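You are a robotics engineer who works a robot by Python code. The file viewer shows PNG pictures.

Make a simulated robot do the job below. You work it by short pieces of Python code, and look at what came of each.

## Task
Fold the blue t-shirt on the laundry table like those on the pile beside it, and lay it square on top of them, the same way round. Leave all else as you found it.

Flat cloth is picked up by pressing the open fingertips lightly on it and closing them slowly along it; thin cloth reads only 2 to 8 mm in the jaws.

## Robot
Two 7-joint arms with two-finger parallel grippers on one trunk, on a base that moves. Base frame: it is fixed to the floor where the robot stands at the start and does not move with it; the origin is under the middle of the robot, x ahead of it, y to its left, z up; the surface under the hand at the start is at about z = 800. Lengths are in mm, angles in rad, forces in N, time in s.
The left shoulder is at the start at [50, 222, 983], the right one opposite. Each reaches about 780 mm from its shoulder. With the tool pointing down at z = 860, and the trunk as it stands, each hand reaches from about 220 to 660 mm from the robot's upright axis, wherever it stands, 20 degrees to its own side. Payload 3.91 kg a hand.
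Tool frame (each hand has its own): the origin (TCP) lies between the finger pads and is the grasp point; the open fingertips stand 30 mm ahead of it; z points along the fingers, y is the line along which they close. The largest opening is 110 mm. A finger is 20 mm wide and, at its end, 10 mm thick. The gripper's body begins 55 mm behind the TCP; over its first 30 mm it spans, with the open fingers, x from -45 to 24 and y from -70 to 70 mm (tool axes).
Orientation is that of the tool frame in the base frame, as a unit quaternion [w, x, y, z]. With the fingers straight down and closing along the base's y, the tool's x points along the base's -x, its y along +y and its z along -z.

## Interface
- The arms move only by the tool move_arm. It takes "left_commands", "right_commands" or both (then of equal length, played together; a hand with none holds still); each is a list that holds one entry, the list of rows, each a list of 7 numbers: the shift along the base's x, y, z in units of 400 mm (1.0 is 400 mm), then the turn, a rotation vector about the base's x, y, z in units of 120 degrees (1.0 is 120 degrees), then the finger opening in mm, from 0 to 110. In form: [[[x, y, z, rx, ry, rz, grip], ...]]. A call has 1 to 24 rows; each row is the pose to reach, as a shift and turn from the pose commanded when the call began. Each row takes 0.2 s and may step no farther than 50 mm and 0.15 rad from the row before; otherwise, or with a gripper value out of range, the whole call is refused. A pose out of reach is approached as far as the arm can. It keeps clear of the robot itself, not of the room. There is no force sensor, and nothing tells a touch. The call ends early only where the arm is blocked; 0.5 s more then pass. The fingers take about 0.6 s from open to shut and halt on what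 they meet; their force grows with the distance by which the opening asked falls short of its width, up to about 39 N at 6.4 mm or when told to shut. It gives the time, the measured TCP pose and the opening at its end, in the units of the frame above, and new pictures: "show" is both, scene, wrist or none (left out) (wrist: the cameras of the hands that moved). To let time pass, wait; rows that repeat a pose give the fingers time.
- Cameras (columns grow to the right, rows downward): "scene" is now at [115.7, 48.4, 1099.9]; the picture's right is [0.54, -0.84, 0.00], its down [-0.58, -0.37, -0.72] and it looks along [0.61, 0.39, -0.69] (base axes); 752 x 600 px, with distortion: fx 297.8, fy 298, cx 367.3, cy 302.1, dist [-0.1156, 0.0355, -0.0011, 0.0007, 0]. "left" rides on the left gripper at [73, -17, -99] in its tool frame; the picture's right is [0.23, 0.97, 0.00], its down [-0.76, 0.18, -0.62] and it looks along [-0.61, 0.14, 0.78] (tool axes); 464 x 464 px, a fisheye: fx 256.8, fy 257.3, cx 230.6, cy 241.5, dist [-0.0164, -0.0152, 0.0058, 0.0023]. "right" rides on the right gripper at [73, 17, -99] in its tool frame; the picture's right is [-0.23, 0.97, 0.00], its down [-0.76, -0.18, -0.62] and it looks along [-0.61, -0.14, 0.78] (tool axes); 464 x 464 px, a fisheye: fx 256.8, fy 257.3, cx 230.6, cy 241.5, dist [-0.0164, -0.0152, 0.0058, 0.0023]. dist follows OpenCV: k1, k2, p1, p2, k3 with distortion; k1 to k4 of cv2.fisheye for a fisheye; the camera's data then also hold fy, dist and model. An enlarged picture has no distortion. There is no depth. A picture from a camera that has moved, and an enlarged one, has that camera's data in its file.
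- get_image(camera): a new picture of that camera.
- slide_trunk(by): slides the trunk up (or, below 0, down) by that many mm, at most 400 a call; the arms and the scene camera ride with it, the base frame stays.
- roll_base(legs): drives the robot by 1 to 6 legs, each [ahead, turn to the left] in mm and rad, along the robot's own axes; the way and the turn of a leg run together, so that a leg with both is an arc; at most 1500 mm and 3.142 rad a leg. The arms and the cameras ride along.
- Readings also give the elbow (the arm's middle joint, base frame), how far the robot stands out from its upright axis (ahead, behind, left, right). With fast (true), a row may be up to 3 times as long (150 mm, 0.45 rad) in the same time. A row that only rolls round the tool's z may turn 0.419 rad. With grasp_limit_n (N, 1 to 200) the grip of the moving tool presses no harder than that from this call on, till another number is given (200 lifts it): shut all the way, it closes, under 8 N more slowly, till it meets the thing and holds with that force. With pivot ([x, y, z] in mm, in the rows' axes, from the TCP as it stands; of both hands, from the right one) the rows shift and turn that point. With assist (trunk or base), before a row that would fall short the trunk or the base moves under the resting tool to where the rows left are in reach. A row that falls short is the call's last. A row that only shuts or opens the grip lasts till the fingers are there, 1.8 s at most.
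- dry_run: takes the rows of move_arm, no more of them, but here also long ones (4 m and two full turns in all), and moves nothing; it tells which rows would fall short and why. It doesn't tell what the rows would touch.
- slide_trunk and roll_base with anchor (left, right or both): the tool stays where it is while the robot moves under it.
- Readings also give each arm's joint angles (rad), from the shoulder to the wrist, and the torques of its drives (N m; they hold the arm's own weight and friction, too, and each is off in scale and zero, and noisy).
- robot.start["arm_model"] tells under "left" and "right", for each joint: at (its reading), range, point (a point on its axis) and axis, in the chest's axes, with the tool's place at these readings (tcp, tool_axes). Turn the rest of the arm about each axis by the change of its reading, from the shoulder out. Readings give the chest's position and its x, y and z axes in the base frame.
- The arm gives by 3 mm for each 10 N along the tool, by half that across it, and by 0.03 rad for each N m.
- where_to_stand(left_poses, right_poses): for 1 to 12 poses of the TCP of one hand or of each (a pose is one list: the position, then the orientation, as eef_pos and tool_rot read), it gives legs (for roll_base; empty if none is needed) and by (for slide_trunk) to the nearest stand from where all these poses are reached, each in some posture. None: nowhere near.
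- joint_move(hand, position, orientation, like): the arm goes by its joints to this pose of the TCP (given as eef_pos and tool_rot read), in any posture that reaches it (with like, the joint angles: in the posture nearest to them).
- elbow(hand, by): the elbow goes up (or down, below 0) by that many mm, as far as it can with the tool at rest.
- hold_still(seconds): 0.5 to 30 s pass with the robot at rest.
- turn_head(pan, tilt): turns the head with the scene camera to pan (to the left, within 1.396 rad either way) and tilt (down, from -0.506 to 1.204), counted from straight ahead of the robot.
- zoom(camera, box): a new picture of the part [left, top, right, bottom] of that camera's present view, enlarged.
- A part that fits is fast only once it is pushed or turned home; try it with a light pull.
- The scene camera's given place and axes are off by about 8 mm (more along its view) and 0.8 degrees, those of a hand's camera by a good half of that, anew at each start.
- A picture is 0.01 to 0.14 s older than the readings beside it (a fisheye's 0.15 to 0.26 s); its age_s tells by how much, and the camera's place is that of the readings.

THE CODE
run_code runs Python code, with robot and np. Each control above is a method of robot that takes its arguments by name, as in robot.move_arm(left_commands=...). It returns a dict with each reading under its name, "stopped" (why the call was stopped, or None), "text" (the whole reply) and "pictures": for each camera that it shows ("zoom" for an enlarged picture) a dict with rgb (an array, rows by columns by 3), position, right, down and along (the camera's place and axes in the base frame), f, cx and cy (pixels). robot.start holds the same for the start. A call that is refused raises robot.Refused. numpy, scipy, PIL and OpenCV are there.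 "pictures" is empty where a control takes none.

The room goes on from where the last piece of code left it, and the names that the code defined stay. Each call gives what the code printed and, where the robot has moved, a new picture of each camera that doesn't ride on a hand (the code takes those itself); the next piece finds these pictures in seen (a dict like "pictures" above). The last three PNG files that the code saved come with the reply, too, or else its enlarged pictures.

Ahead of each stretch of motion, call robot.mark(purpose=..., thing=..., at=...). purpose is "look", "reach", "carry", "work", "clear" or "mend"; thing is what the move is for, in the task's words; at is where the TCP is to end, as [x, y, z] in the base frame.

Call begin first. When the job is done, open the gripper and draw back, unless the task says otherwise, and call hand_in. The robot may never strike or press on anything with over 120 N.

Request:
begin()

```text
The code runs in /workdir/runs/start0.
t: 0.0
left_eef_pos: [313.0, 352.5, 962.9]
left_tool_rot: [0.0, 0.0, 1.0, 0.001]
left_gripper_width: 110.1
left_joint angles: [0.058, 2.009, 0.3, 2.046, 2.126, -1.663, 0.557]
left_joint torques: [5.0, 12.04, 4.46, -3.67, -0.12, -0.12, -0.12]
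left_elbow: [58.4, 488.0, 1118.3]
right_eef_pos: [449.1, -8.3, 960.4]
right_tool_rot: [0.0, 0.0, 1.0, 0.001]
right_gripper_width: 110.1
right_joint angles: [1.759, 0.169, -1.264, 1.347, -1.456, 1.939, -1.913]
right_joint torques: [13.65, 0.87, 5.01, -1.7, 0.03, 0.28, 0.09]
right_elbow: [340.8, -250.3, 1042.5]
trunk travel left (down, up): [-225.0, 257.0]
robot x, y, heading: [-3.1, -0.6, -0.0]
stands out: [494.0, 293.0, 562.0, 321.0]
chest position: [0.4, 0.5, 983.0]
chest axes: [[1.0, 0.0, 0.0], [0.0, 1.0, 0.0], [0.0, 0.0, 1.0]]
head pan, tilt: [0.569, 0.764]
at 0 s; pictures: scene
```

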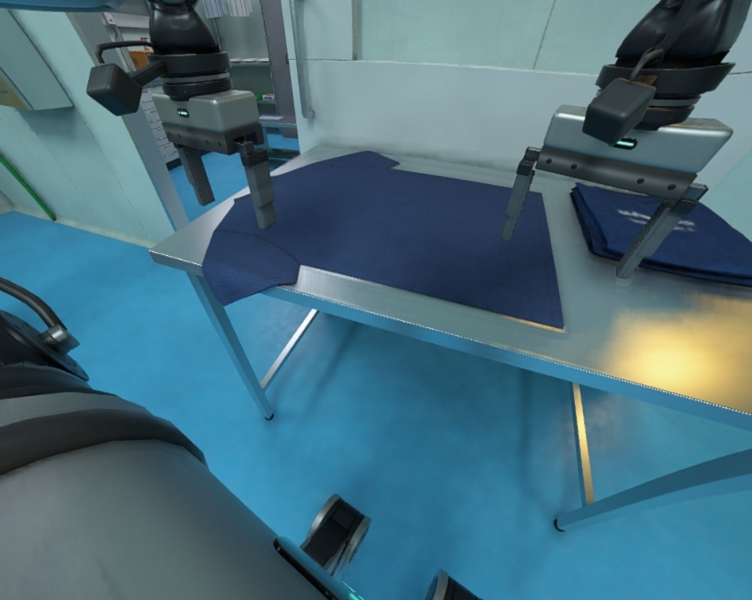

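```python
import cv2, json
from PIL import Image
print(robot.start.keys())
print(json.dumps(robot.start['arm_model'],default=str)[:3000])
p=robot.start['pictures']['scene']
print({k:v for k,v in p.items() if k!='rgb'})
z=robot.zoom(camera='scene',box=[550,150,752,310])
Image.fromarray(z['pictures']['zoom']['rgb']).save('z1.png')
print({k:v for k,v in z['pictures']['zoom'].items() if k!='rgb'})
l=robot.get_image(camera='left'); r=robot.get_image(camera='right')
Image.fromarray(l['pictures']['left']['rgb']).save('l.png')
Image.fromarray(r['pictures']['right']['rgb']).save('r.png')
print({k:v for k,v in l['pictures']['left'].items() if k!='rgb'})
```

```text
dict_keys(['stopped', 'text', 't', 'left_eef_pos', 'left_tool_rot', 'left_gripper_width', 'left_joint angles', 'left_joint torques', 'left_elbow', 'right_eef_pos', 'right_tool_rot', 'right_gripper_width', 'right_joint angles', 'right_joint torques', 'right_elbow', 'trunk travel left (down, up)', 'robot x, y, heading', 'stands out', 'chest position', 'chest axes', 'head pan, tilt', 'pictures', 'arm_model'])
{"left": {"at": [0.0576, 2.00957, 0.29985, 2.04518, 2.12564, -1.66347, 0.55606], "range": [[-1.15192, 2.96706], [-0.40143, 2.56563], [-2.56563, 2.56563], [0.03491, 2.51327], [-2.86234, 2.86234], [-2.00713, 2.00713], [-3.00197, 3.00197]], "point": [[50.0, 157.8, 0.0], [50.0, 222.2, 0.0], [47.8, 303.1, 37.9], [61.5, 489.1, 132.7], [147.6, 455.7, 151.7], [313.3, 352.8, 169.8], [313.3, 352.8, 114.8]], "axis": [[0.0, -1.0, 0.0], [0.9983, 0.0, 0.0575], [0.0244, -0.9053, -0.4241], [0.3447, 0.4059, -0.8465], [-0.8459, 0.5252, -0.0926], [-0.5275, -0.8496, 0.0001], [0.0001, 0.0001, 1.0]], "slides": [false, false, false, false, false, false, false], "tcp": [313.3, 352.8, -20.2], "tool_axes": [[-1.0, -0.0004, 0.0001], [-0.0004,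 1.0, -0.0001], [-0.0001, -0.0001, -1.0]]}, "right": {"at": [1.75859, 0.16877, -1.26292, 1.34722, -1.45648, 1.93958, -1.91323], "range": [[-1.15192, 2.96706], [-0.40143, 2.56563], [-2.56563, 2.56563], [0.03491, 2.51327], [-2.86234, 2.86234], [-2.00713, 2.00713], [-3.00197, 3.00197]], "point": [[50.0, -157.8, 0.0], [50.0, -222.2, 0.0], [136.5, -237.2, 16.4], [340.2, -253.4, 61.3], [387.5, -179.9, 96.7], [448.8, -7.7, 167.2], [448.8, -7.8, 112.2]], "axis": [[0.0, -1.0, 0.0], [0.1867, 0.0, -0.9824], [0.9685, -0.1679, 0.184], [-0.2279, -0.2987, 0.9267], [0.3128, 0.8789, 0.3602], [-0.942, 0.3355, -0.0004], [0.0003, -0.0003, -1.0]], "slides": [false, false, false, false, false, false, false], "tcp": [448.8, -7.8, -22.8], "tool_axes": [[-1.0, -0.0003, -0.0003], [-0.0003, 1.0, -0.0003], [0.0003, -0.0003, -1.0]]}}
{'position': array([ 115.7,   48.4, 1099.9]), 'right': array([ 0.5389, -0.8424,  0.    ]), 'down': array([-0.5832, -0.3731, -0.7215]), 'along': array([ 0.6078,  0.3888, -0.6924]), 'f': 297.8, 'cx': 367.3, 'cy': 302.1, 'fy': 298.0, 'dist': array([-0.1156,  0.0355, -0.0011,  0.0007,  0.    ]), 'model': 'radial', 'age_s': 0.043}
{'position': array([ 115.7,   48.4, 1099.9]), 'right': array([ 0.5389, -0.8424,  0.    ]), 'down': array([-0.5832, -0.3731, -0.7215]), 'along': array([ 0.6078,  0.3888, -0.6924]), 'f': 970.5, 'cx': -620.5, 'cy': 555.4, 'age_s': 0.043}
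{'position': array([ 240.1,  334.3, 1062.8]), 'right': array([-2.279e-01,  9.737e-01, -7.000e-04]), 'down': array([0.7604, 0.1785, 0.6245]), 'along': array([ 0.6082,  0.1417, -0.781 ]), 'f': 256.8, 'cx': 230.6, 'cy': 241.5, 'fy': 257.3, 'dist': array([-0.0164, -0.0152,  0.0058,  0.0023]), 'model': 'fisheye', 'age_s': 0.165}
at 0 s; pictures: z1.png, l.png, r.png
```

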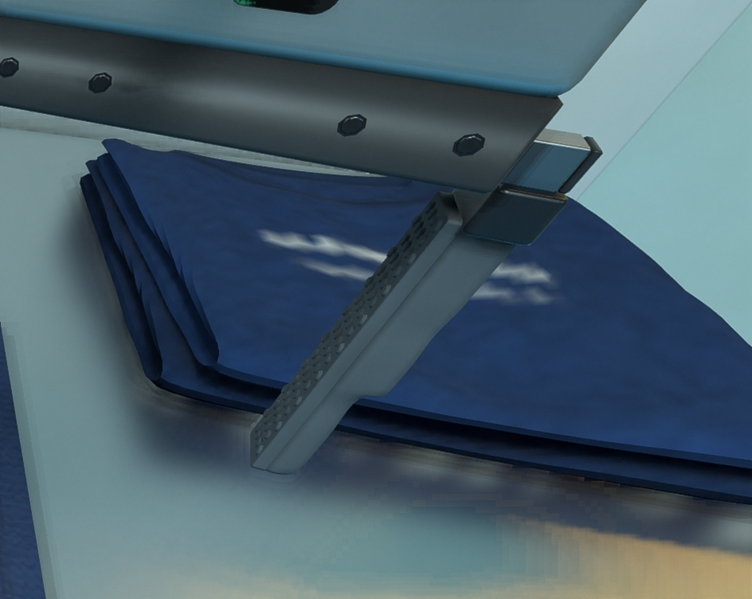

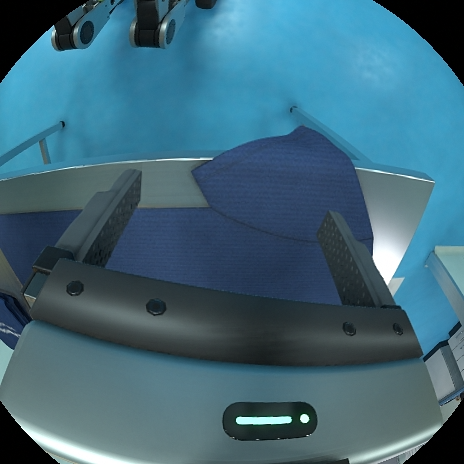

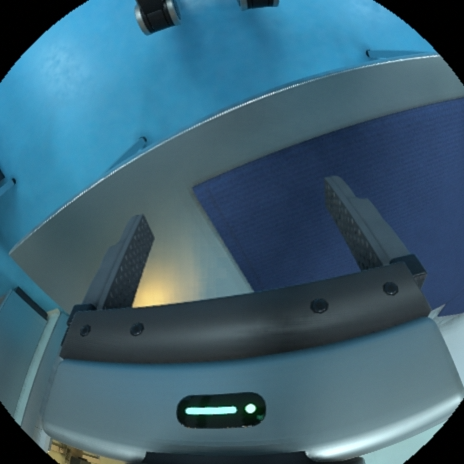

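```python
def proj(p,P):
    P=np.asarray(P,float); d=P-p['position']
    x=d@p['right']; y=d@p['down']; zz=d@p['along']
    m=p.get('model'); fy=p.get('fy',p['f'])
    if m=='fisheye':
        r=np.hypot(x,y); th=np.arctan2(r,zz); k=p['dist']
        td=th*(1+k[0]*th**2+k[1]*th**4+k[2]*th**6+k[3]*th**8)
        s=td/np.maximum(r,1e-9); u=x*s; v=y*s
        bad=th>1.5
    else:
        bad=zz<=1; zz=np.where(bad,1,zz)
        u=x/zz; v=y/zz
        if m=='radial':
            k1,k2,p1,p2,k3=p['dist']; r2=u*u+v*v
            bad=bad|(r2>4)
            g=1+k1*r2+k2*r2**2+k3*r2**3
            u,v=u*g+2*p1*u*v+p2*(r2+2*u*u), v*g+p1*(r2+2*v*v)+2*p2*u*v
    U=np.where(bad,-1e4,p['f']*u+p['cx']); V=np.where(bad,-1e4,fy*v+p['cy'])
    return np.stack([U,V],-1)
def ray(p,uv):
    K=np.array([[p['f'],0,p['cx']],[0,p.get('fy',p['f']),p['cy']],[0,0,1.]])
    pt=np.array([[uv]],float); m=p.get('model')
    if m=='fisheye':
        x=(uv[0]-p['cx'])/p['f']; y=(uv[1]-p['cy'])/p['fy']; td=np.hypot(x,y); th=td; k=p['dist']
        for i in range(30): th=td/(1+k[0]*th**2+k[1]*th**4+k[2]*th**6+k[3]*th**8)
        v=np.array([np.sin(th)*x/td,np.sin(th)*y/td,np.cos(th)])
    elif m=='radial':
        q=cv2.undistortPointsIter(pt,K,np.array(p['dist']),None,None,(3,100,1e-9))[0,0]; v=np.array([q[0],q[1],1])
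    else: v=np.array([(uv[0]-p['cx'])/p['f'],(uv[1]-p['cy'])/p.get('fy',p['f']),1])
    d=v[0]*p['right']+v[1]*p['down']+v[2]*p['along']
    return d/np.linalg.norm(d)
def hit(p,uv,z=800):
    d=ray(p,uv); return p['position']+d*(z-p['position'][2])/d[2]
def tri(obs):
    A=np.zeros((3,3)); b=np.zeros(3)
    for p,uv in obs:
        d=ray(p,uv); M=np.eye(3)-np.outer(d,d); A+=M; b+=M@p['position']
    X=np.linalg.solve(A,b)
    return X,[np.round(proj(p,X)-uv,1) for p,uv in obs]
def top(p,z=800,xr=(150,1050),yr=(-650,850),s=0.8,name=None,grid=100,gain=1.0):
    # up = +x, left = +y
    H=int((xr[1]-xr[0])*s); W=int((yr[1]-yr[0])*s)
    X=xr[1]-(np.arange(H)+.5)/s; Y=yr[1]-(np.arange(W)+.5)/s
    P=np.stack([np.repeat(X[:,None],W,1),np.repeat(Y[None],H,0),np.full((H,W),z)],-1)
    uv=proj(p,P).astype(np.float32)
    im=cv2.remap(p['rgb'],uv[...,0],uv[...,1],cv2.INTER_CUBIC)
    im=np.clip(im.astype(float)*gain,0,255).astype(np.uint8)
    if grid:
        o=im.copy()
        for x in range(int(np.ceil(xr[0]/grid)*grid),int(xr[1]),grid):
            r=int((xr[1]-x)*s); cv2.line(o,(0,r),(W,r),(255,255,0),1); cv2.putText(im,str(x),(2,r-2),0,0.4,(255,80,80),1);cv2.putText(o,str(x),(2,r-2),0,0.4,(255,80,80),1)
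        for y in range(int(np.ceil(yr[0]/grid)*grid),int(yr[1]),grid):
            c=int((yr[1]-y)*s); cv2.line(o,(c,0),(c,H),(255,255,0),1); cv2.putText(im,str(y),(c+2,12),0,0.4,(255,80,80),1);cv2.putText(o,str(y),(c+2,12),0,0.4,(255,80,80),1)
        im=cv2.addWeighted(im,0.75,o,0.25,0)
    if name: Image.fromarray(im).save(name)
    return im
S0=robot.start['pictures']['scene']; L0=l['pictures']['left']; R0=r['pictures']['right']
top(S0,name='t1.png',gain=1.4); top(L0,name='t2.png',gain=1.3); top(R0,name='t3.png',gain=1.3)
```

```text
at 0 s; pictures: t1.png, t2.png, t3.png
```

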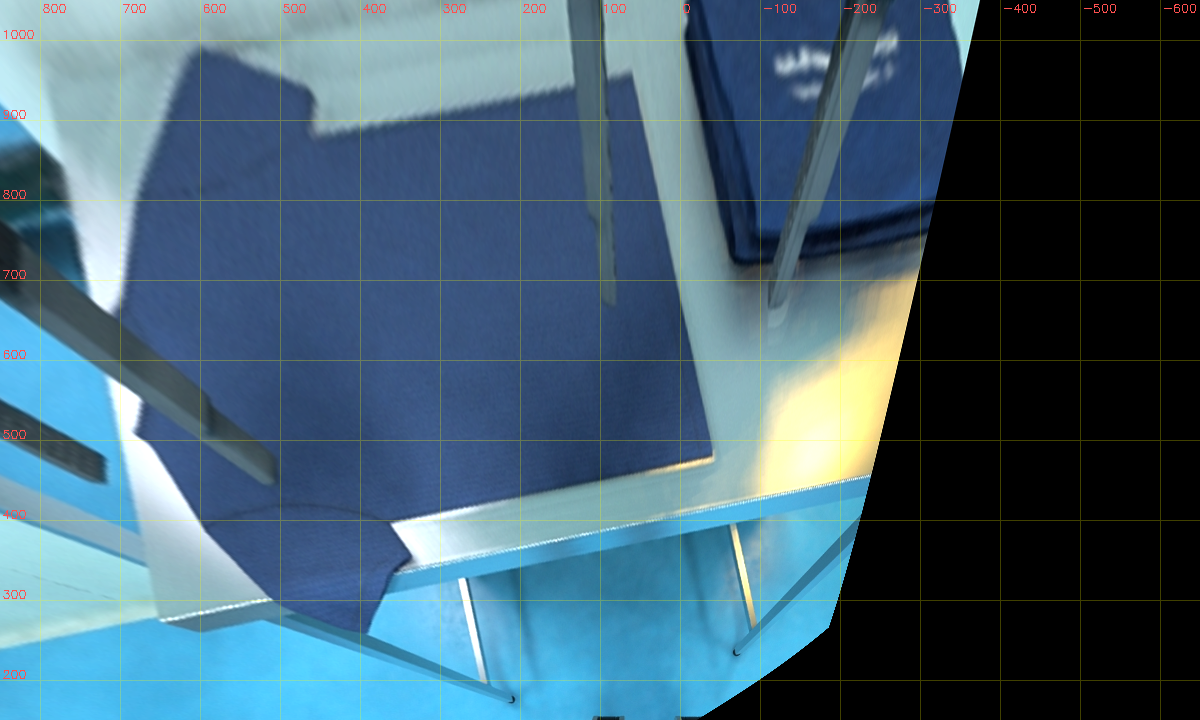

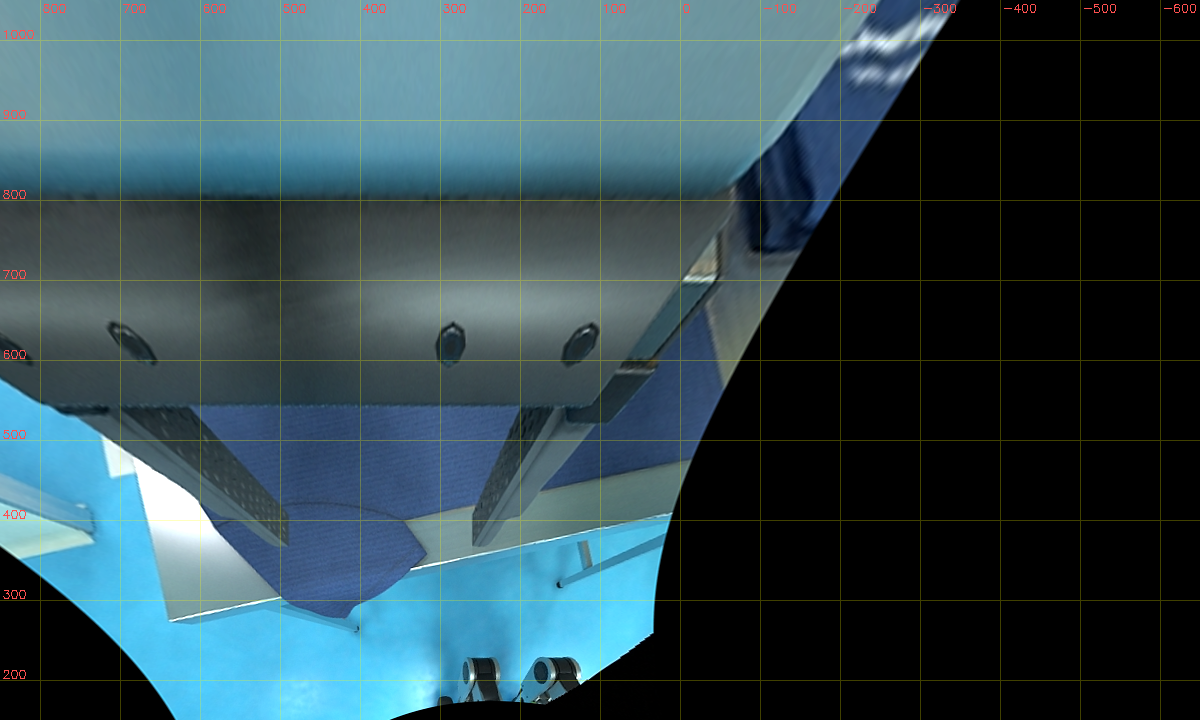

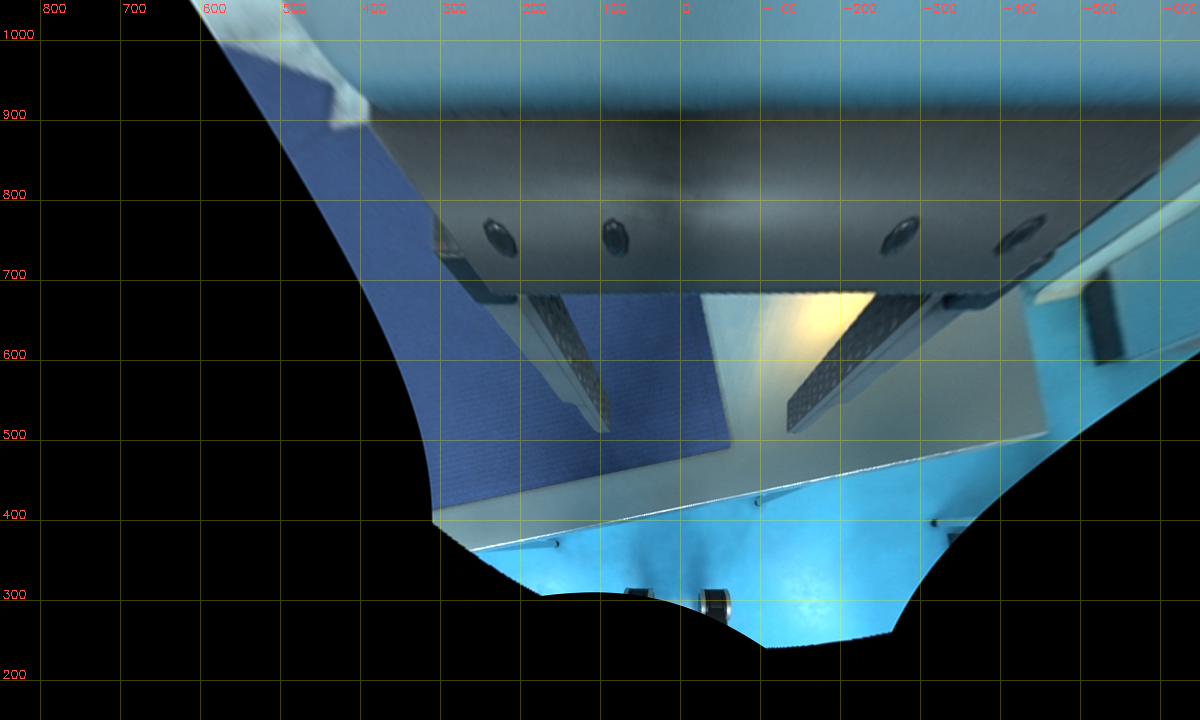

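```python
robot.mark(purpose='look',thing='pile of folded t-shirts',at=[449,-8,960])
h=robot.turn_head(pan=-0.2,tilt=0.55)
S1=h['pictures']['scene']
print(h['text'])
top(S1,name='t1.png',gain=1.4,xr=(300,1200))
```

```text
t: 1.5
left_eef_pos: [312.9, 352.5, 962.9]
left_tool_rot: [0.0, 0.0, 1.0, 0.001]
left_gripper_width: 110.1
left_joint angles: [0.058, 2.009, 0.3, 2.046, 2.126, -1.663, 0.557]
left_joint torques: [4.94, 11.96, 4.41, -3.42, -0.12, -0.13, -0.12]
left_elbow: [58.4, 488.0, 1118.3]
right_eef_pos: [449.1, -8.3, 960.4]
right_tool_rot: [0.0, 0.0, 1.0, 0.001]
right_gripper_width: 110.1
right_joint angles: [1.759, 0.169, -1.264, 1.347, -1.456, 1.939, -1.913]
right_joint torques: [14.06, 1.05, 5.74, -1.7, 0.06, 0.34, 0.11]
right_elbow: [340.8, -250.3, 1042.5]
trunk travel left (down, up): [-225.0, 257.0]
robot x, y, heading: [-3.1, -0.6, -0.0]
stands out: [494.0, 293.0, 562.0, 321.0]
chest position: [0.4, 0.5, 983.0]
chest axes: [[1.0, 0.0, 0.0], [0.0, 1.0, 0.0], [0.0, 0.0, 1.0]]
head pan, tilt: [-0.199, 0.548]
at 2 s; pictures: scene, t1.png
```

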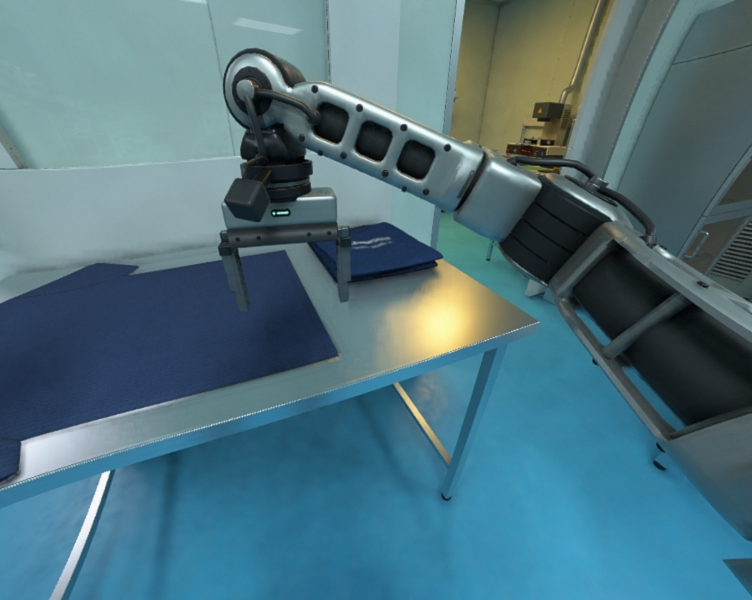

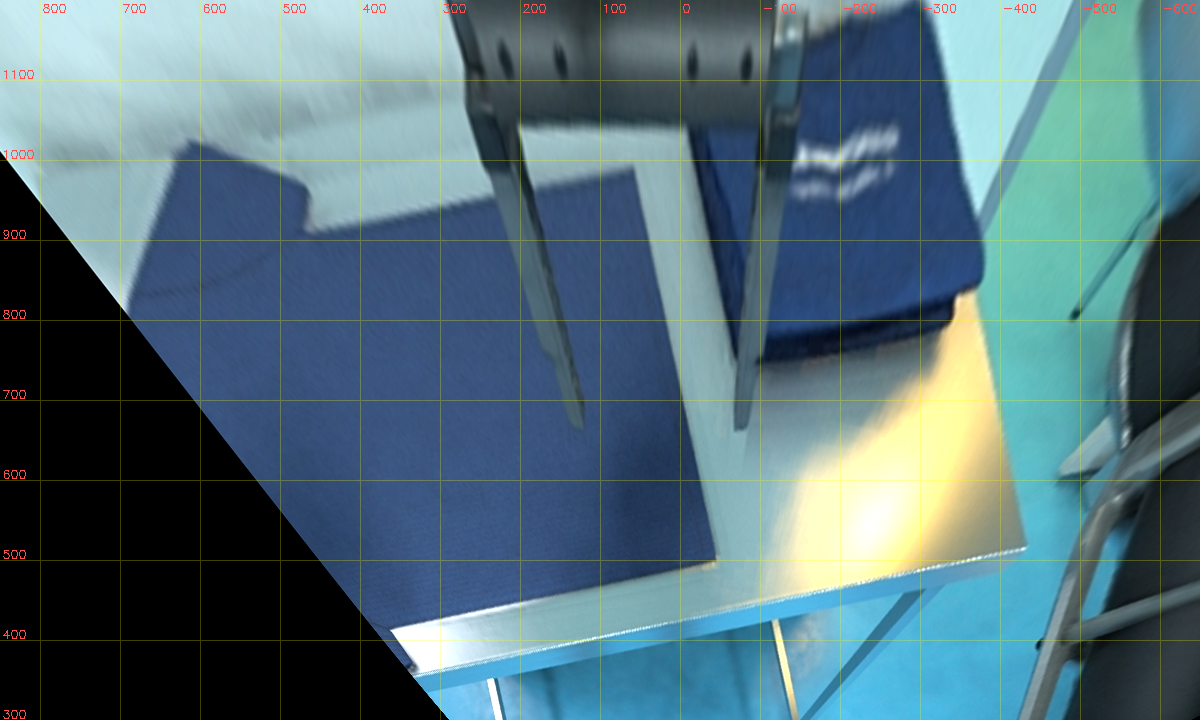

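```python
z=robot.zoom(camera='scene',box=[300,200,450,320]); Z1=z['pictures']['zoom']
Image.fromarray(np.clip(Z1['rgb']*1.7,0,255).astype(np.uint8)).save('z1.png')
z=robot.zoom(camera='scene',box=[350,215,450,295]); Z2=z['pictures']['zoom']
Image.fromarray(np.clip(Z2['rgb']*2.2,0,255).astype(np.uint8)).save('z2.png')
top(Z1,z=830,name='t1.png',gain=1.8,xr=(600,1200),yr=(-450,100),s=1.5)
```

```text
at 2 s; pictures: z1.png, z2.png, t1.png
```

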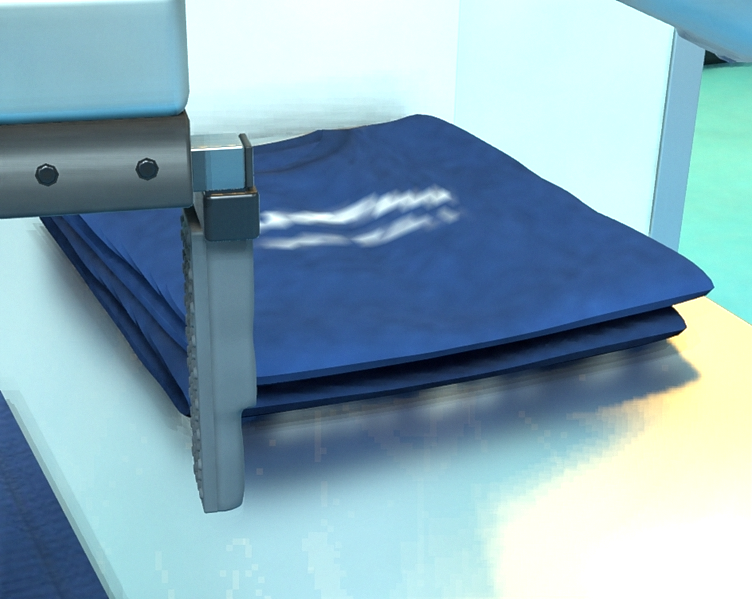

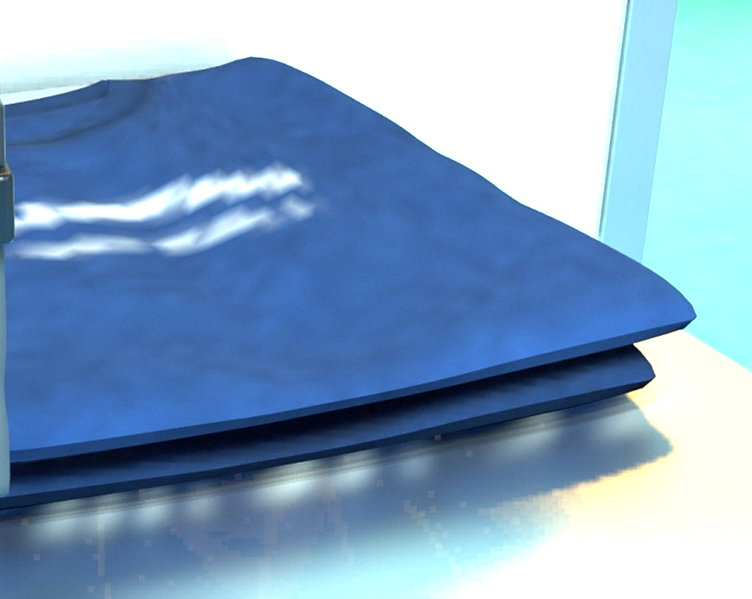

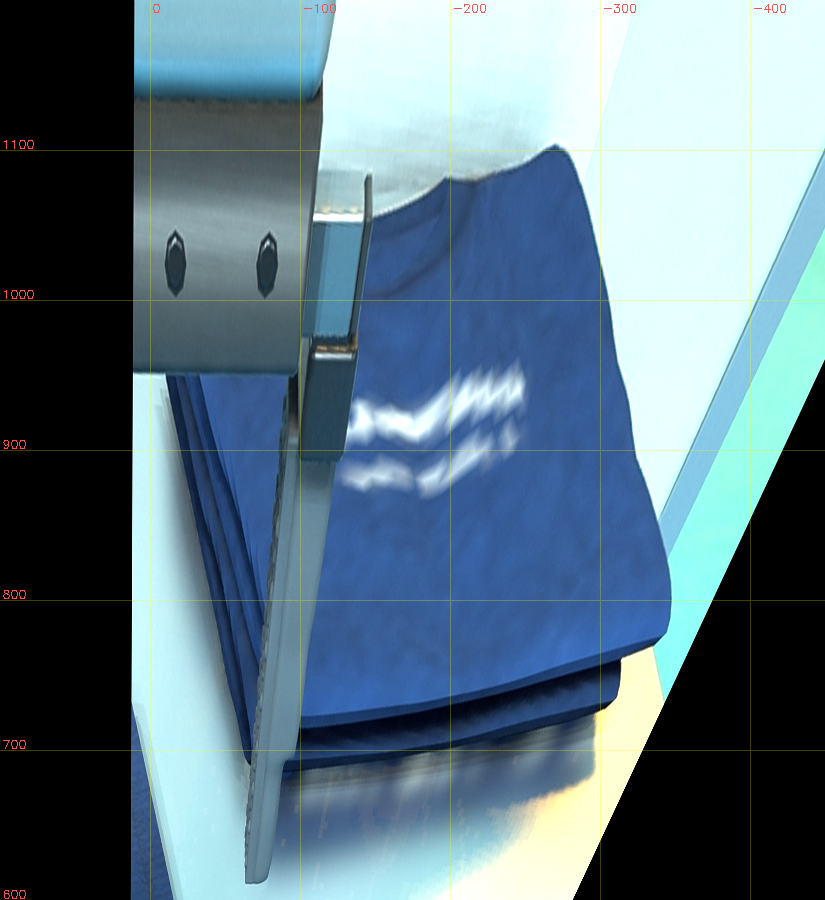

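```python
z=robot.zoom(camera='left',box=[30,0,260,120]); Image.fromarray(z['pictures']['zoom']['rgb']).save('z1.png'); ZL=z['pictures']['zoom']
z=robot.zoom(camera='right',box=[110,0,320,100]); Image.fromarray(z['pictures']['zoom']['rgb']).save('z2.png'); ZR=z['pictures']['zoom']
Image.fromarray(S0['rgb'][440:600,250:520]).resize((1080,640),Image.BICUBIC).save('z3.png')
print(tri([(S0,(340,515)),(L0,(165,32))]))
# table corners
print('near-left',tri([(S0,(149,251)),(L0,(434,181))]))
print('hem near',tri([(S0,(564,329)),(R0,(194,187)),(S1,(339,355))]))
print('near-right',tri([(R0,(10,251)),(S1,(539,322))]))
print('armpit near',tri([(S0,(300,264)),(L0,(210,207)),(S1,(20,440))]))
```

```text
(array([172.1823189 , 155.10799385, 415.01279439]), [array([-2.9,  1.9]), array([-1.7,  2. ])])
near-left (array([271.05653115, 632.46036954, 804.6736089 ]), [array([1.1, 0. ]), array([ 1. , -0.5])])
hem near (array([488.46135632, -49.30720168, 803.08972109]), [array([ 6.7, -3.2]), array([ 8.2, -3. ]), array([2.6, 3.2])])
near-right (array([ 494.90774225, -412.00561259,  817.67225596]), [array([ 0.5, -0.9]), array([ 0.4, -1. ])])
armpit near (array([391.30715869, 346.20975316, 814.52662665]), [array([ 4.4, -2.5]), array([0.5, 0.8]), array([-8.3,  8.4])])
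at 2 s; pictures: z1.png, z2.png, z3.png
```

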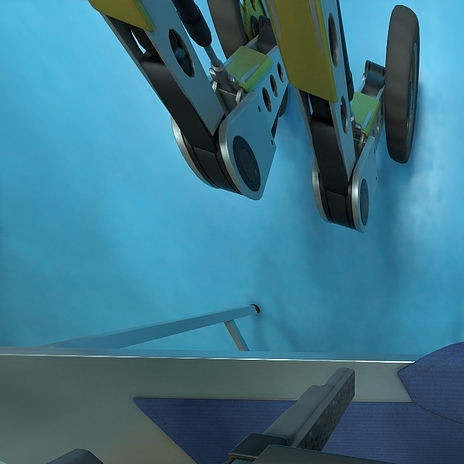

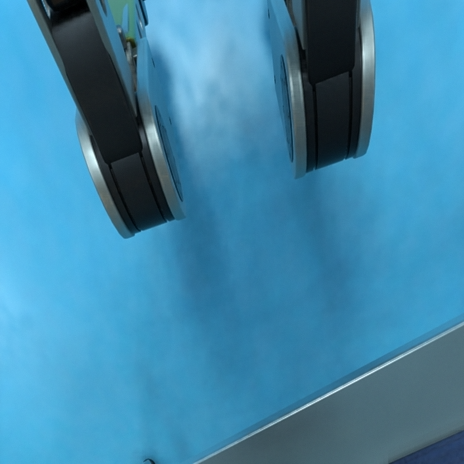

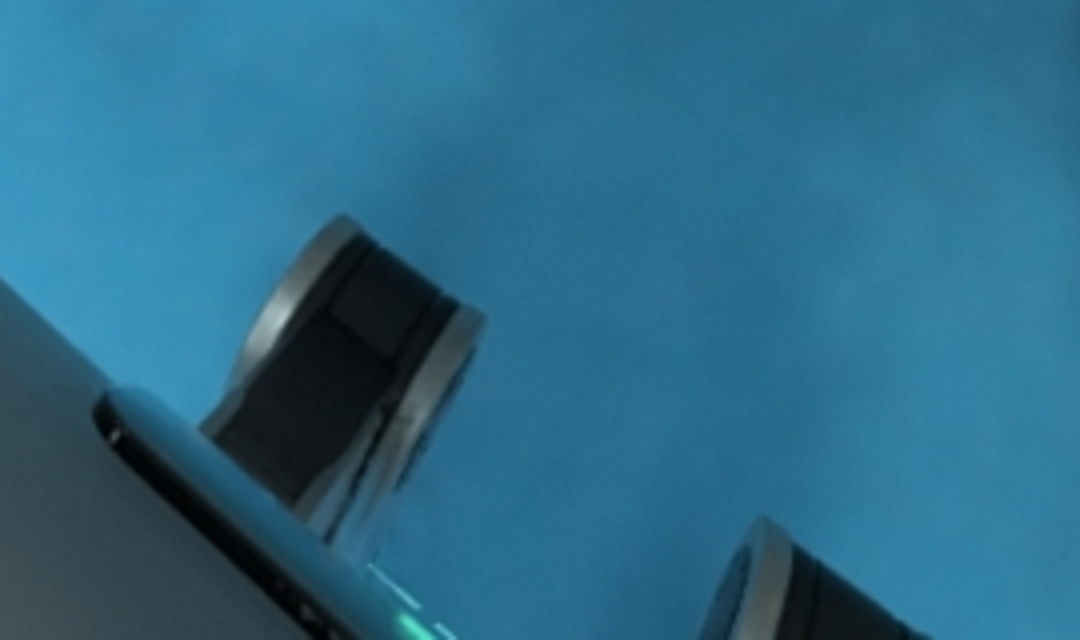

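```python
for uv in [(100,392),(200,455),(207,470),(275,540),(285,538),(340,580),(360,598)]:
    print(uv,[np.round(hit(S0,uv,z)[:2]) for z in (1000,900,800,750)])
print(S1['position'],S1['along'])
for uv in [(200,598),(376,598),(500,598)]:
    print(uv,[np.round(hit(S1,uv,z)[:2]) for z in (1000,900,800,750)])
d=robot.dry_run(right_commands=[[[0.5,-0.5,-0.33,0,0,0,110]]]); print(d['text']); print(d.keys())
import inspect
print([m for m in dir(robot) if not m.startswith('_')])
```

```text
(100, 392) [array([103., 166.]), array([ 91., 283.]), array([ 79., 400.]), array([ 73., 459.])]
(200, 455) [array([112., 112.]), array([109., 175.]), array([106., 239.]), array([104., 270.])]
(207, 470) [array([111., 106.]), array([106., 163.]), array([101., 221.]), array([ 99., 250.])]
(275, 540) [array([110.,  75.]), array([104., 101.]), array([ 98., 128.]), array([ 95., 141.])]
(285, 538) [array([112.,  73.]), array([108.,  97.]), array([104., 122.]), array([102., 134.])]
(340, 580) [array([113.,  55.]), array([110.,  61.]), array([107.,  68.]), array([106.,  71.])]
(360, 598) [array([113.,  49.]), array([110.,  49.]), array([107.,  49.]), array([105.,  50.])]
[ 136.9  -19.5 1120.4] [ 0.8364 -0.1687 -0.5216]
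(200, 598) [array([170.,  26.]), array([197.,  64.]), array([224., 102.]), array([237., 121.])]
(376, 598) [array([159., -27.]), array([178., -33.]), array([197., -39.]), array([206., -42.])]
(500, 598) [array([152., -64.]), array([ 164., -101.]), array([ 176., -137.]), array([ 182., -156.])]
right hand would fall short: row 1 (row 1: joint 7 at its end (1 is at the shoulder); short by 21.0 mm and 0.0 rad; no clear posture reaches the last pose from here; it does with the base 100.0 mm ahead and 0.0 to the left; it does with the tool turned by [0.367, -0.367, 0.0] rad about the base axes; with assist the robot looks for a place from which the rows are in reach)
dict_keys(['stopped', 'text', 'right hand would fall short', 'pictures'])
['Refused', 'start']
at 2 s; pictures: scene
```

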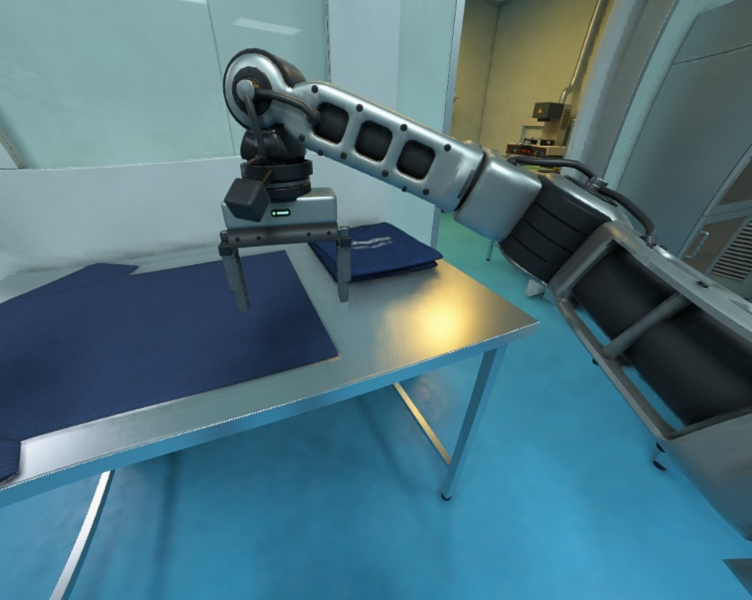

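```python
from PIL import ImageDraw
def crops(items,name,R=16,k=8,cols=5,gain=1.5):
    n=len(items); rows=(n+cols-1)//cols; S=2*R*k
    out=Image.new('RGB',(cols*(S+4),rows*(S+4)))
    for i,(lab,p,uv) in enumerate(items):
        u,v=int(round(uv[0])),int(round(uv[1]))
        M=np.array([[1/k,0,u-R+0.5/k],[0,1/k,v-R+0.5/k]])
        im=cv2.warpAffine(p['rgb'],M,(S,S),flags=cv2.INTER_CUBIC|cv2.WARP_INVERSE_MAP)
        im=Image.fromarray(np.clip(255*(im/255.)**(1/gain),0,255).astype(np.uint8)); d=ImageDraw.Draw(im)
        for t in range(-R,R+1,4):
            c=(t+R)*k; L=10 if t else 25
            d.line([(c,0),(c,L)],fill=(255,255,0)); d.line([(0,c),(L,c)],fill=(255,255,0))
        c=R*k; d.line([(c-4,c),(c+4,c)],fill=(255,0,0)); d.line([(c,c-4),(c,c+4)],fill=(255,0,0))
        d.text((4,S-14),f'{lab} {u},{v}',fill=(255,60,60))
        out.paste(im,((i%cols)*(S+4),(i//cols)*(S+4)))
    out.save(name)
crops([('S0 tNL',S0,(149,251)),('L0 tNL',L0,(434,181)),('S0 hemN',S0,(564,329)),('R0 hemN',R0,(194,187)),('S1 hemN',S1,(339,355)),
('R0 tNR',R0,(10,251)),('S1 tNR',S1,(539,322)),('S0 apN',S0,(300,264)),('L0 apN',L0,(210,207)),('S1 apN',S1,(20,440)),
('S0 hemF',S0,(542,193)),('S1 hemF',S1,(285,251)),('S0 slF',S0,(372,151)),('S1 slF',S1,(100,263)),('S0 slF2',S0,(399,163)),('S1 slF2',S1,(137,266)),
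('S0 slN2',S0,(297,284)),('L0 slN2',L0,(192,171)),('S1 slN2',S1,(18,474)),('S0 slN',S0,(223,305))],'c1.png')
crops([('L0 slN',L0,(303,126)),('S0 footL',S0,(269,417)),('L0 footL',L0,(293,108)),('S0 footR',S0,(558,526)),('S1 footR',S1,(446,497)),('R0 footR',R0,(143,140)),('L0 footR',L0,(63,123)),('R0 footL',R0,(368,52)),
('S0 Lf1',S0,(205,203)),('S0 Lf2',S0,(267,226)),('S0 Rf1',S0,(507,238)),('S0 Rf2',S0,(623,276)),('S1 Rf1',S1,(244,310)),('S1 Rf2',S1,(344,301)),('L0 f1',L0,(135,172)),('L0 f2',L0,(333,212)),('R0 f1',R0,(140,215)),('R0 f2',R0,(333,178))],'c2.png')
```

```text
at 2 s; pictures: c1.png, c2.png
```

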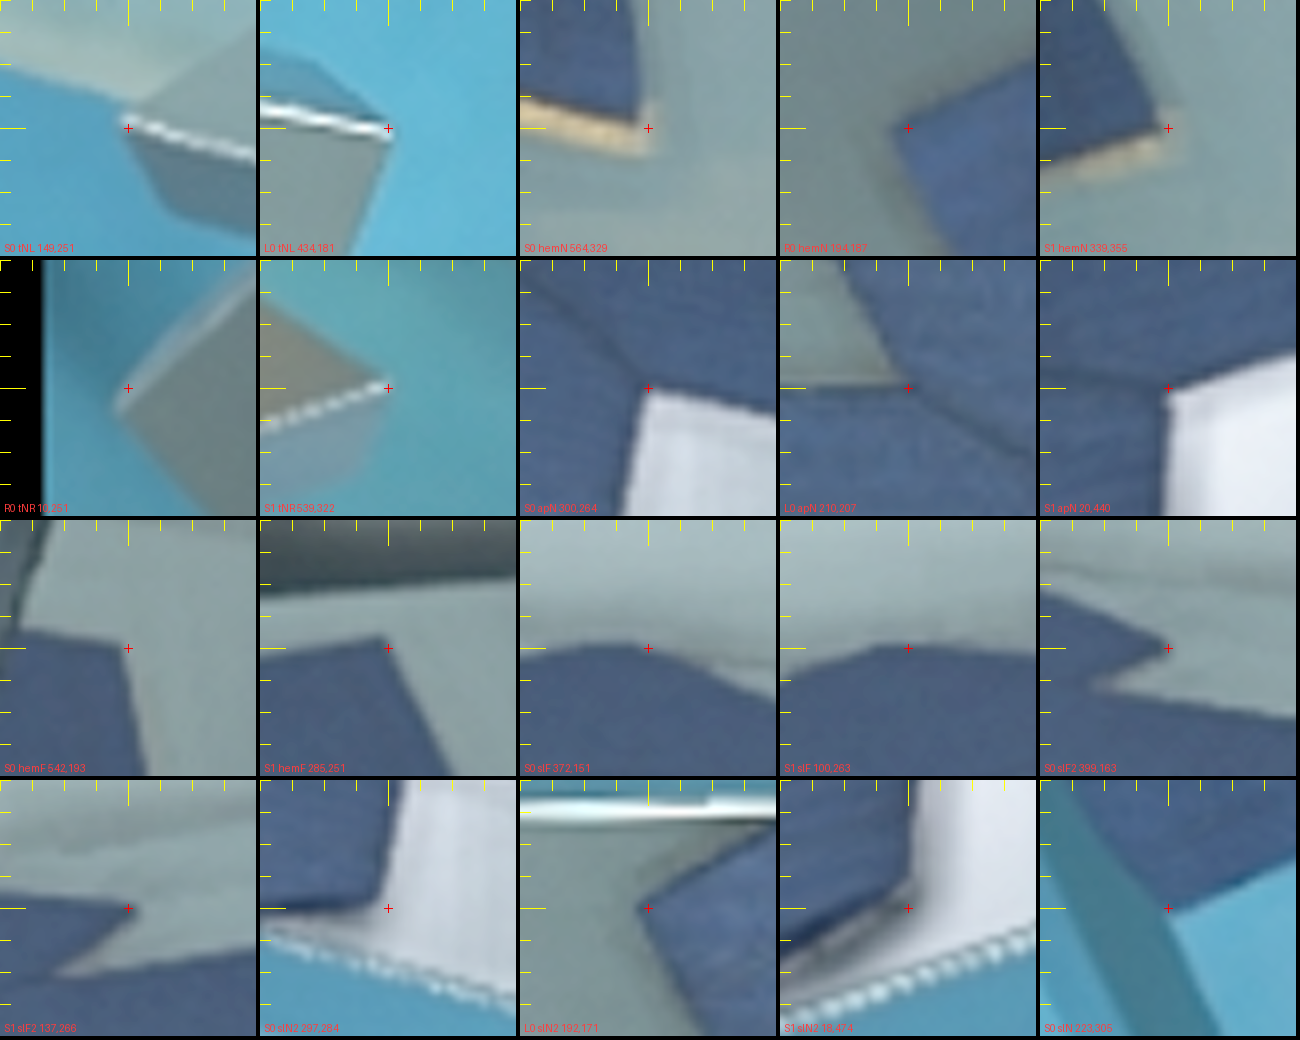

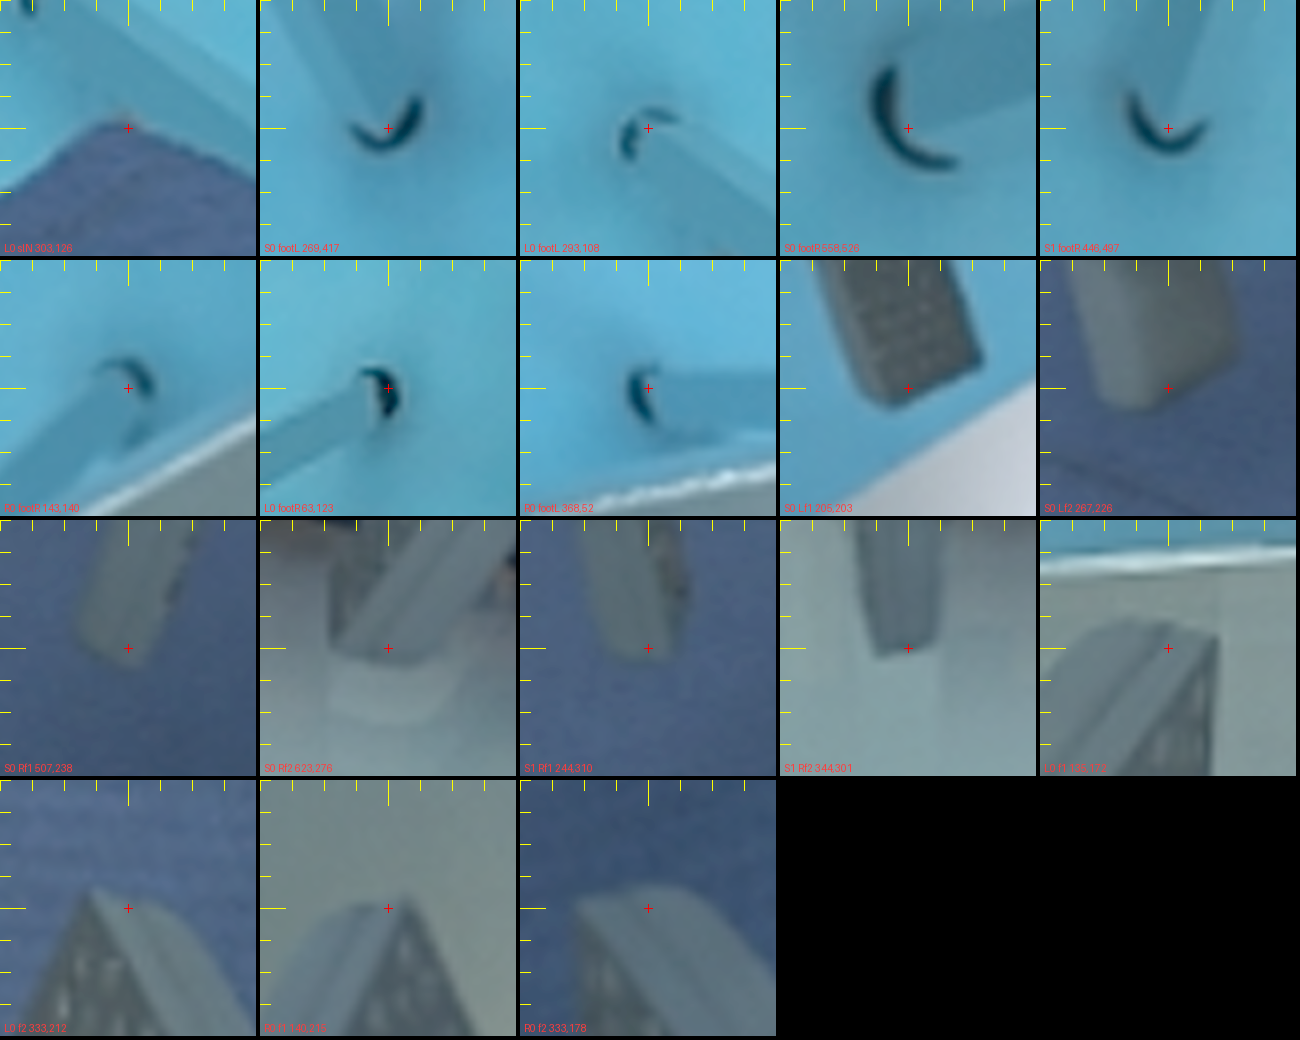

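```python
from scipy.optimize import least_squares
from scipy.spatial.transform import Rotation as Rot
def q2R(q): return Rot.from_quat([q[1],q[2],q[3],q[0]]).as_matrix()
def R2q(R):
    q=Rot.from_matrix(R).as_quat(); return [float(q[3]),float(q[0]),float(q[1]),float(q[2])]
def corr(p,c):
    A=np.stack([p['right'],p['down'],p['along']],1)
    B=A@Rot.from_rotvec(c[3:6]).as_matrix()
    q=dict(p); q['position']=p['position']+A@c[:3]; q['right'],q['down'],q['along']=B.T
    return q
PICS={'S0':(S0,'scene'),'S1':(S1,'scene'),'L0':(L0,'left'),'R0':(R0,'right')}
OBS={'tNL':{'S0':(148.3,249.8),'L0':(434.6,181.5)},
'hemN':{'S0':(563,328.5),'R0':(191.6,187.2),'S1':(338.2,355.3)},
'tNR':{'R0':(8.5,253.8),'S1':(539.2,321.4)},
'apN':{'S0':(299.6,264.3),'L0':(209.8,206.7),'S1':(20,440.7)},
'hemF':{'S0':(541.2,193),'S1':(284.6,249.6)},
'slF':{'S0':(370,150.5),'S1':(97,262.8)},
'slF2':{'S0':(399.5,163.3),'S1':(138.5,266.2)},
'apF':{'S0':(389.5,167.8),'S1':(127,274.3)},
'slN2':{'S0':(295.6,283.5),'L0':(190.5,171),'S1':(18.2,470)},
'slN':{'S0':(223.5,306),'L0':(302,125)},
'footL':{'S0':(268,415),'L0':(294,110),'R0':(370,53)},
'footR':{'S0':(560,524),'S1':(446,495),'R0':(142,141),'L0':(61,124)}}
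ZC={'tNL':0,'tNR':0,'hemN':4,'apN':4,'hemF':4,'slF':4,'slF2':4,'apF':4}
st=robot.start
def tp(rd,h,v): return np.array(rd[h+'_eef_pos'])+q2R(rd[h+'_tool_rot'])@np.array(v,float)
KN=[('S0',tp(st,'left',(10,55,30)),(203,205.5)),('S0',tp(st,'left',(-10,55,30)),(214.3,200)),('S0',tp(st,'right',(10,-55,30)),(613.5,276.3)),('S0',tp(st,'right',(10,55,30)),(509,240.7)),
('S1',tp(st,'right',(10,55,30)),(247,311.7)),('S1',tp(st,'right',(10,-55,30)),(340,302.3)),
('L0',tp(st,'left',(10,-55,30)),(141.2,170.5)),('L0',tp(st,'left',(10,55,30)),(328.2,209.7)),('R0',tp(st,'right',(10,-55,30)),(142.5,213.5)),('R0',tp(st,'right',(10,55,30)),(324,177.2))]
def BA(verbose=True):
    names=list(OBS); X0=[]
    for n in names:
        if n in ZC: k=list(OBS[n])[0]; X0.append(hit(PICS[k][0],OBS[n][k],800))
        else: X0.append(tri([(PICS[k][0],uv) for k,uv in OBS[n].items()])[0])
    def unpack(x): return {'scene':x[0:6],'left':x[6:12],'right':x[12:18]},x[18],dict(zip(names,x[19:].reshape(-1,3)))
    def f(x,show=False):
        C,zt,X=unpack(x); P={k:corr(p,C[c]) for k,(p,c) in PICS.items()}; r=[]
        for n in names:
            for k,uv in OBS[n].items():
                e=proj(P[k],X[n])-uv; r+=list(e/(1.2 if 'foot' in n else 0.7))
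                if show and np.abs(e).max()>1.2: print(n,k,e.round(1))
            if n in ZC: r.append((X[n][2]-zt-ZC[n])/1.5)
            if 'foot' in n: r.append((X[n][2]-10)/8)
        for k,Pw,uv in KN:
            e=proj(P[k],Pw)-uv; r+=list(e/1.5)
            if show: print('kn',k,e.round(1))
        r+=list(C['scene'][:3]/[5,5,8])+list(C['scene'][3:]/0.01)
        for h in('left','right'): r+=list(C[h][:3]/[3,3,4])+list(C[h][3:]/0.006)
        r.append((zt-800)/15)
        return np.array(r)
    s=least_squares(f,np.r_[np.zeros(18),800,np.ravel(X0)],loss='soft_l1',x_scale='jac')
    if verbose: f(s.x,True)
    return unpack(s.x)
CAL,ZT,PT=BA()
np.set_printoptions(suppress=True,precision=3,linewidth=150)
print(CAL,ZT)
for n in PT: print(n,PT[n].round(1))
```

```text
kn S0 [-0.8  0.5]
kn S0 [0.4 0.1]
kn S0 [ 1.4 -0.3]
kn S0 [-0.   0.5]
kn S1 [ 1.1 -0.9]
kn S1 [-0.8 -0.3]
kn L0 [ 0.6 -0.3]
kn L0 [-0.2 -0.3]
kn R0 [-0.2  0.2]
kn R0 [-0.5 -0.3]
{'scene': array([15.833,  2.354, -9.438, -0.002,  0.006, -0.005]), 'left': array([-0.567, -1.004,  4.008, -0.001, -0.006,  0.   ]), 'right': array([-2.489, -0.952, -1.454,  0.006,  0.005,  0.   ])} 798.8342202595229
tNL [276.6 632.  799. ]
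hemN [485.8 -62.1 803.1]
tNR [ 506.8 -457.2  798.8]
apN [397.9 343.4 802.1]
hemF [968.2  38.9 802.9]
slF [989.6 576.9 802.9]
slF2 [935.1 437.3 802.9]
apF [885.  444.2 802.9]
slN2 [357.6 314.7 802. ]
slN [286.5 433.2 746.8]
footL [339.7 615.4   9.4]
footR [ 557.8 -418.     8.9]
at 2 s; pictures: none, as the robot has not moved
```

```python
O=PT['tNR'][:2].copy(); e=PT['tNL'][:2]-O; TL=np.linalg.norm(e); ev=e/TL; eu=np.array([ev[1],-ev[0]]); TH=np.arctan2(eu[1],eu[0])
print(TL,TH,np.degrees(TH))
def T(P): P=np.asarray(P,float); d=P[:2]-O; return np.r_[d@eu,d@ev,P[2:]]
def W(p): p=np.asarray(p,float); return np.r_[O+p[0]*eu+p[1]*ev,p[2:]]
for n in PT: print(n,T(PT[n]).round(0))
print('robot',T([0,0,0]))
def cp(p,cam='scene'): return corr(p,CAL[cam])
def ttop(p,z=803,ur=(-100,780),vr=(-80,1200),s=0.95,name=None,grid=100,gam=1.5):
    H=int((ur[1]-ur[0])*s); Wd=int((vr[1]-vr[0])*s)
    U=ur[1]-(np.arange(H)+.5)/s; V=vr[1]-(np.arange(Wd)+.5)/s
    XY=O+U[:,None,None]*eu+V[None,:,None]*ev
    P=np.concatenate([XY,np.full((H,Wd,1),float(z))],-1)
    uv=proj(p,P).astype(np.float32)
    im=cv2.remap(p['rgb'],uv[...,0],uv[...,1],cv2.INTER_CUBIC)
    im=np.clip(255*(im/255.)**(1/gam),0,255).astype(np.uint8)
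    if grid:
        o=im.copy()
        for x in range(int(np.ceil(ur[0]/grid)*grid),int(ur[1]),grid):
            r=int((ur[1]-x)*s); cv2.line(o,(0,r),(Wd,r),(255,255,0),1)
            for a in(im,o): cv2.putText(a,str(x),(2,r-2),0,0.4,(255,60,60),1)
        for y in range(int(np.ceil(vr[0]/grid)*grid),int(vr[1]),grid):
            c=int((vr[1]-y)*s); cv2.line(o,(c,0),(c,H),(255,255,0),1)
            for a in(im,o): cv2.putText(a,str(y),(c+2,12),0,0.4,(255,60,60),1)
        im=cv2.addWeighted(im,0.78,o,0.22,0)
    if name: Image.fromarray(im).save(name)
    return im
ttop(cp(S0),name='t1.png'); ttop(cp(S1),name='t2.png')
Z0=robot.zoom(camera='scene',box=[300,200,450,320])['pictures']['zoom']
ttop(cp(Z0),z=840,ur=(200,750),vr=(0,420),s=1.6,name='t3.png',grid=50)
```

```text
1113.2678014718203 0.20831711707367628 11.935691608654313
tNL [   0. 1113.  799.]
hemN [ 61. 391. 803.]
tNR [  0.   0. 799.]
apN [ 59. 806. 802.]
hemF [554. 390. 803.]
slF [686. 912. 803.]
slF2 [604. 787. 803.]
apF [556. 804. 803.]
slN2 [ 14. 786. 802.]
slN [-31. 917. 747.]
footL [  58. 1084.    9.]
footR [58. 28.  9.]
robot [-401.277  552.128    0.   ]
at 2 s; pictures: t1.png, t2.png, t3.png
```

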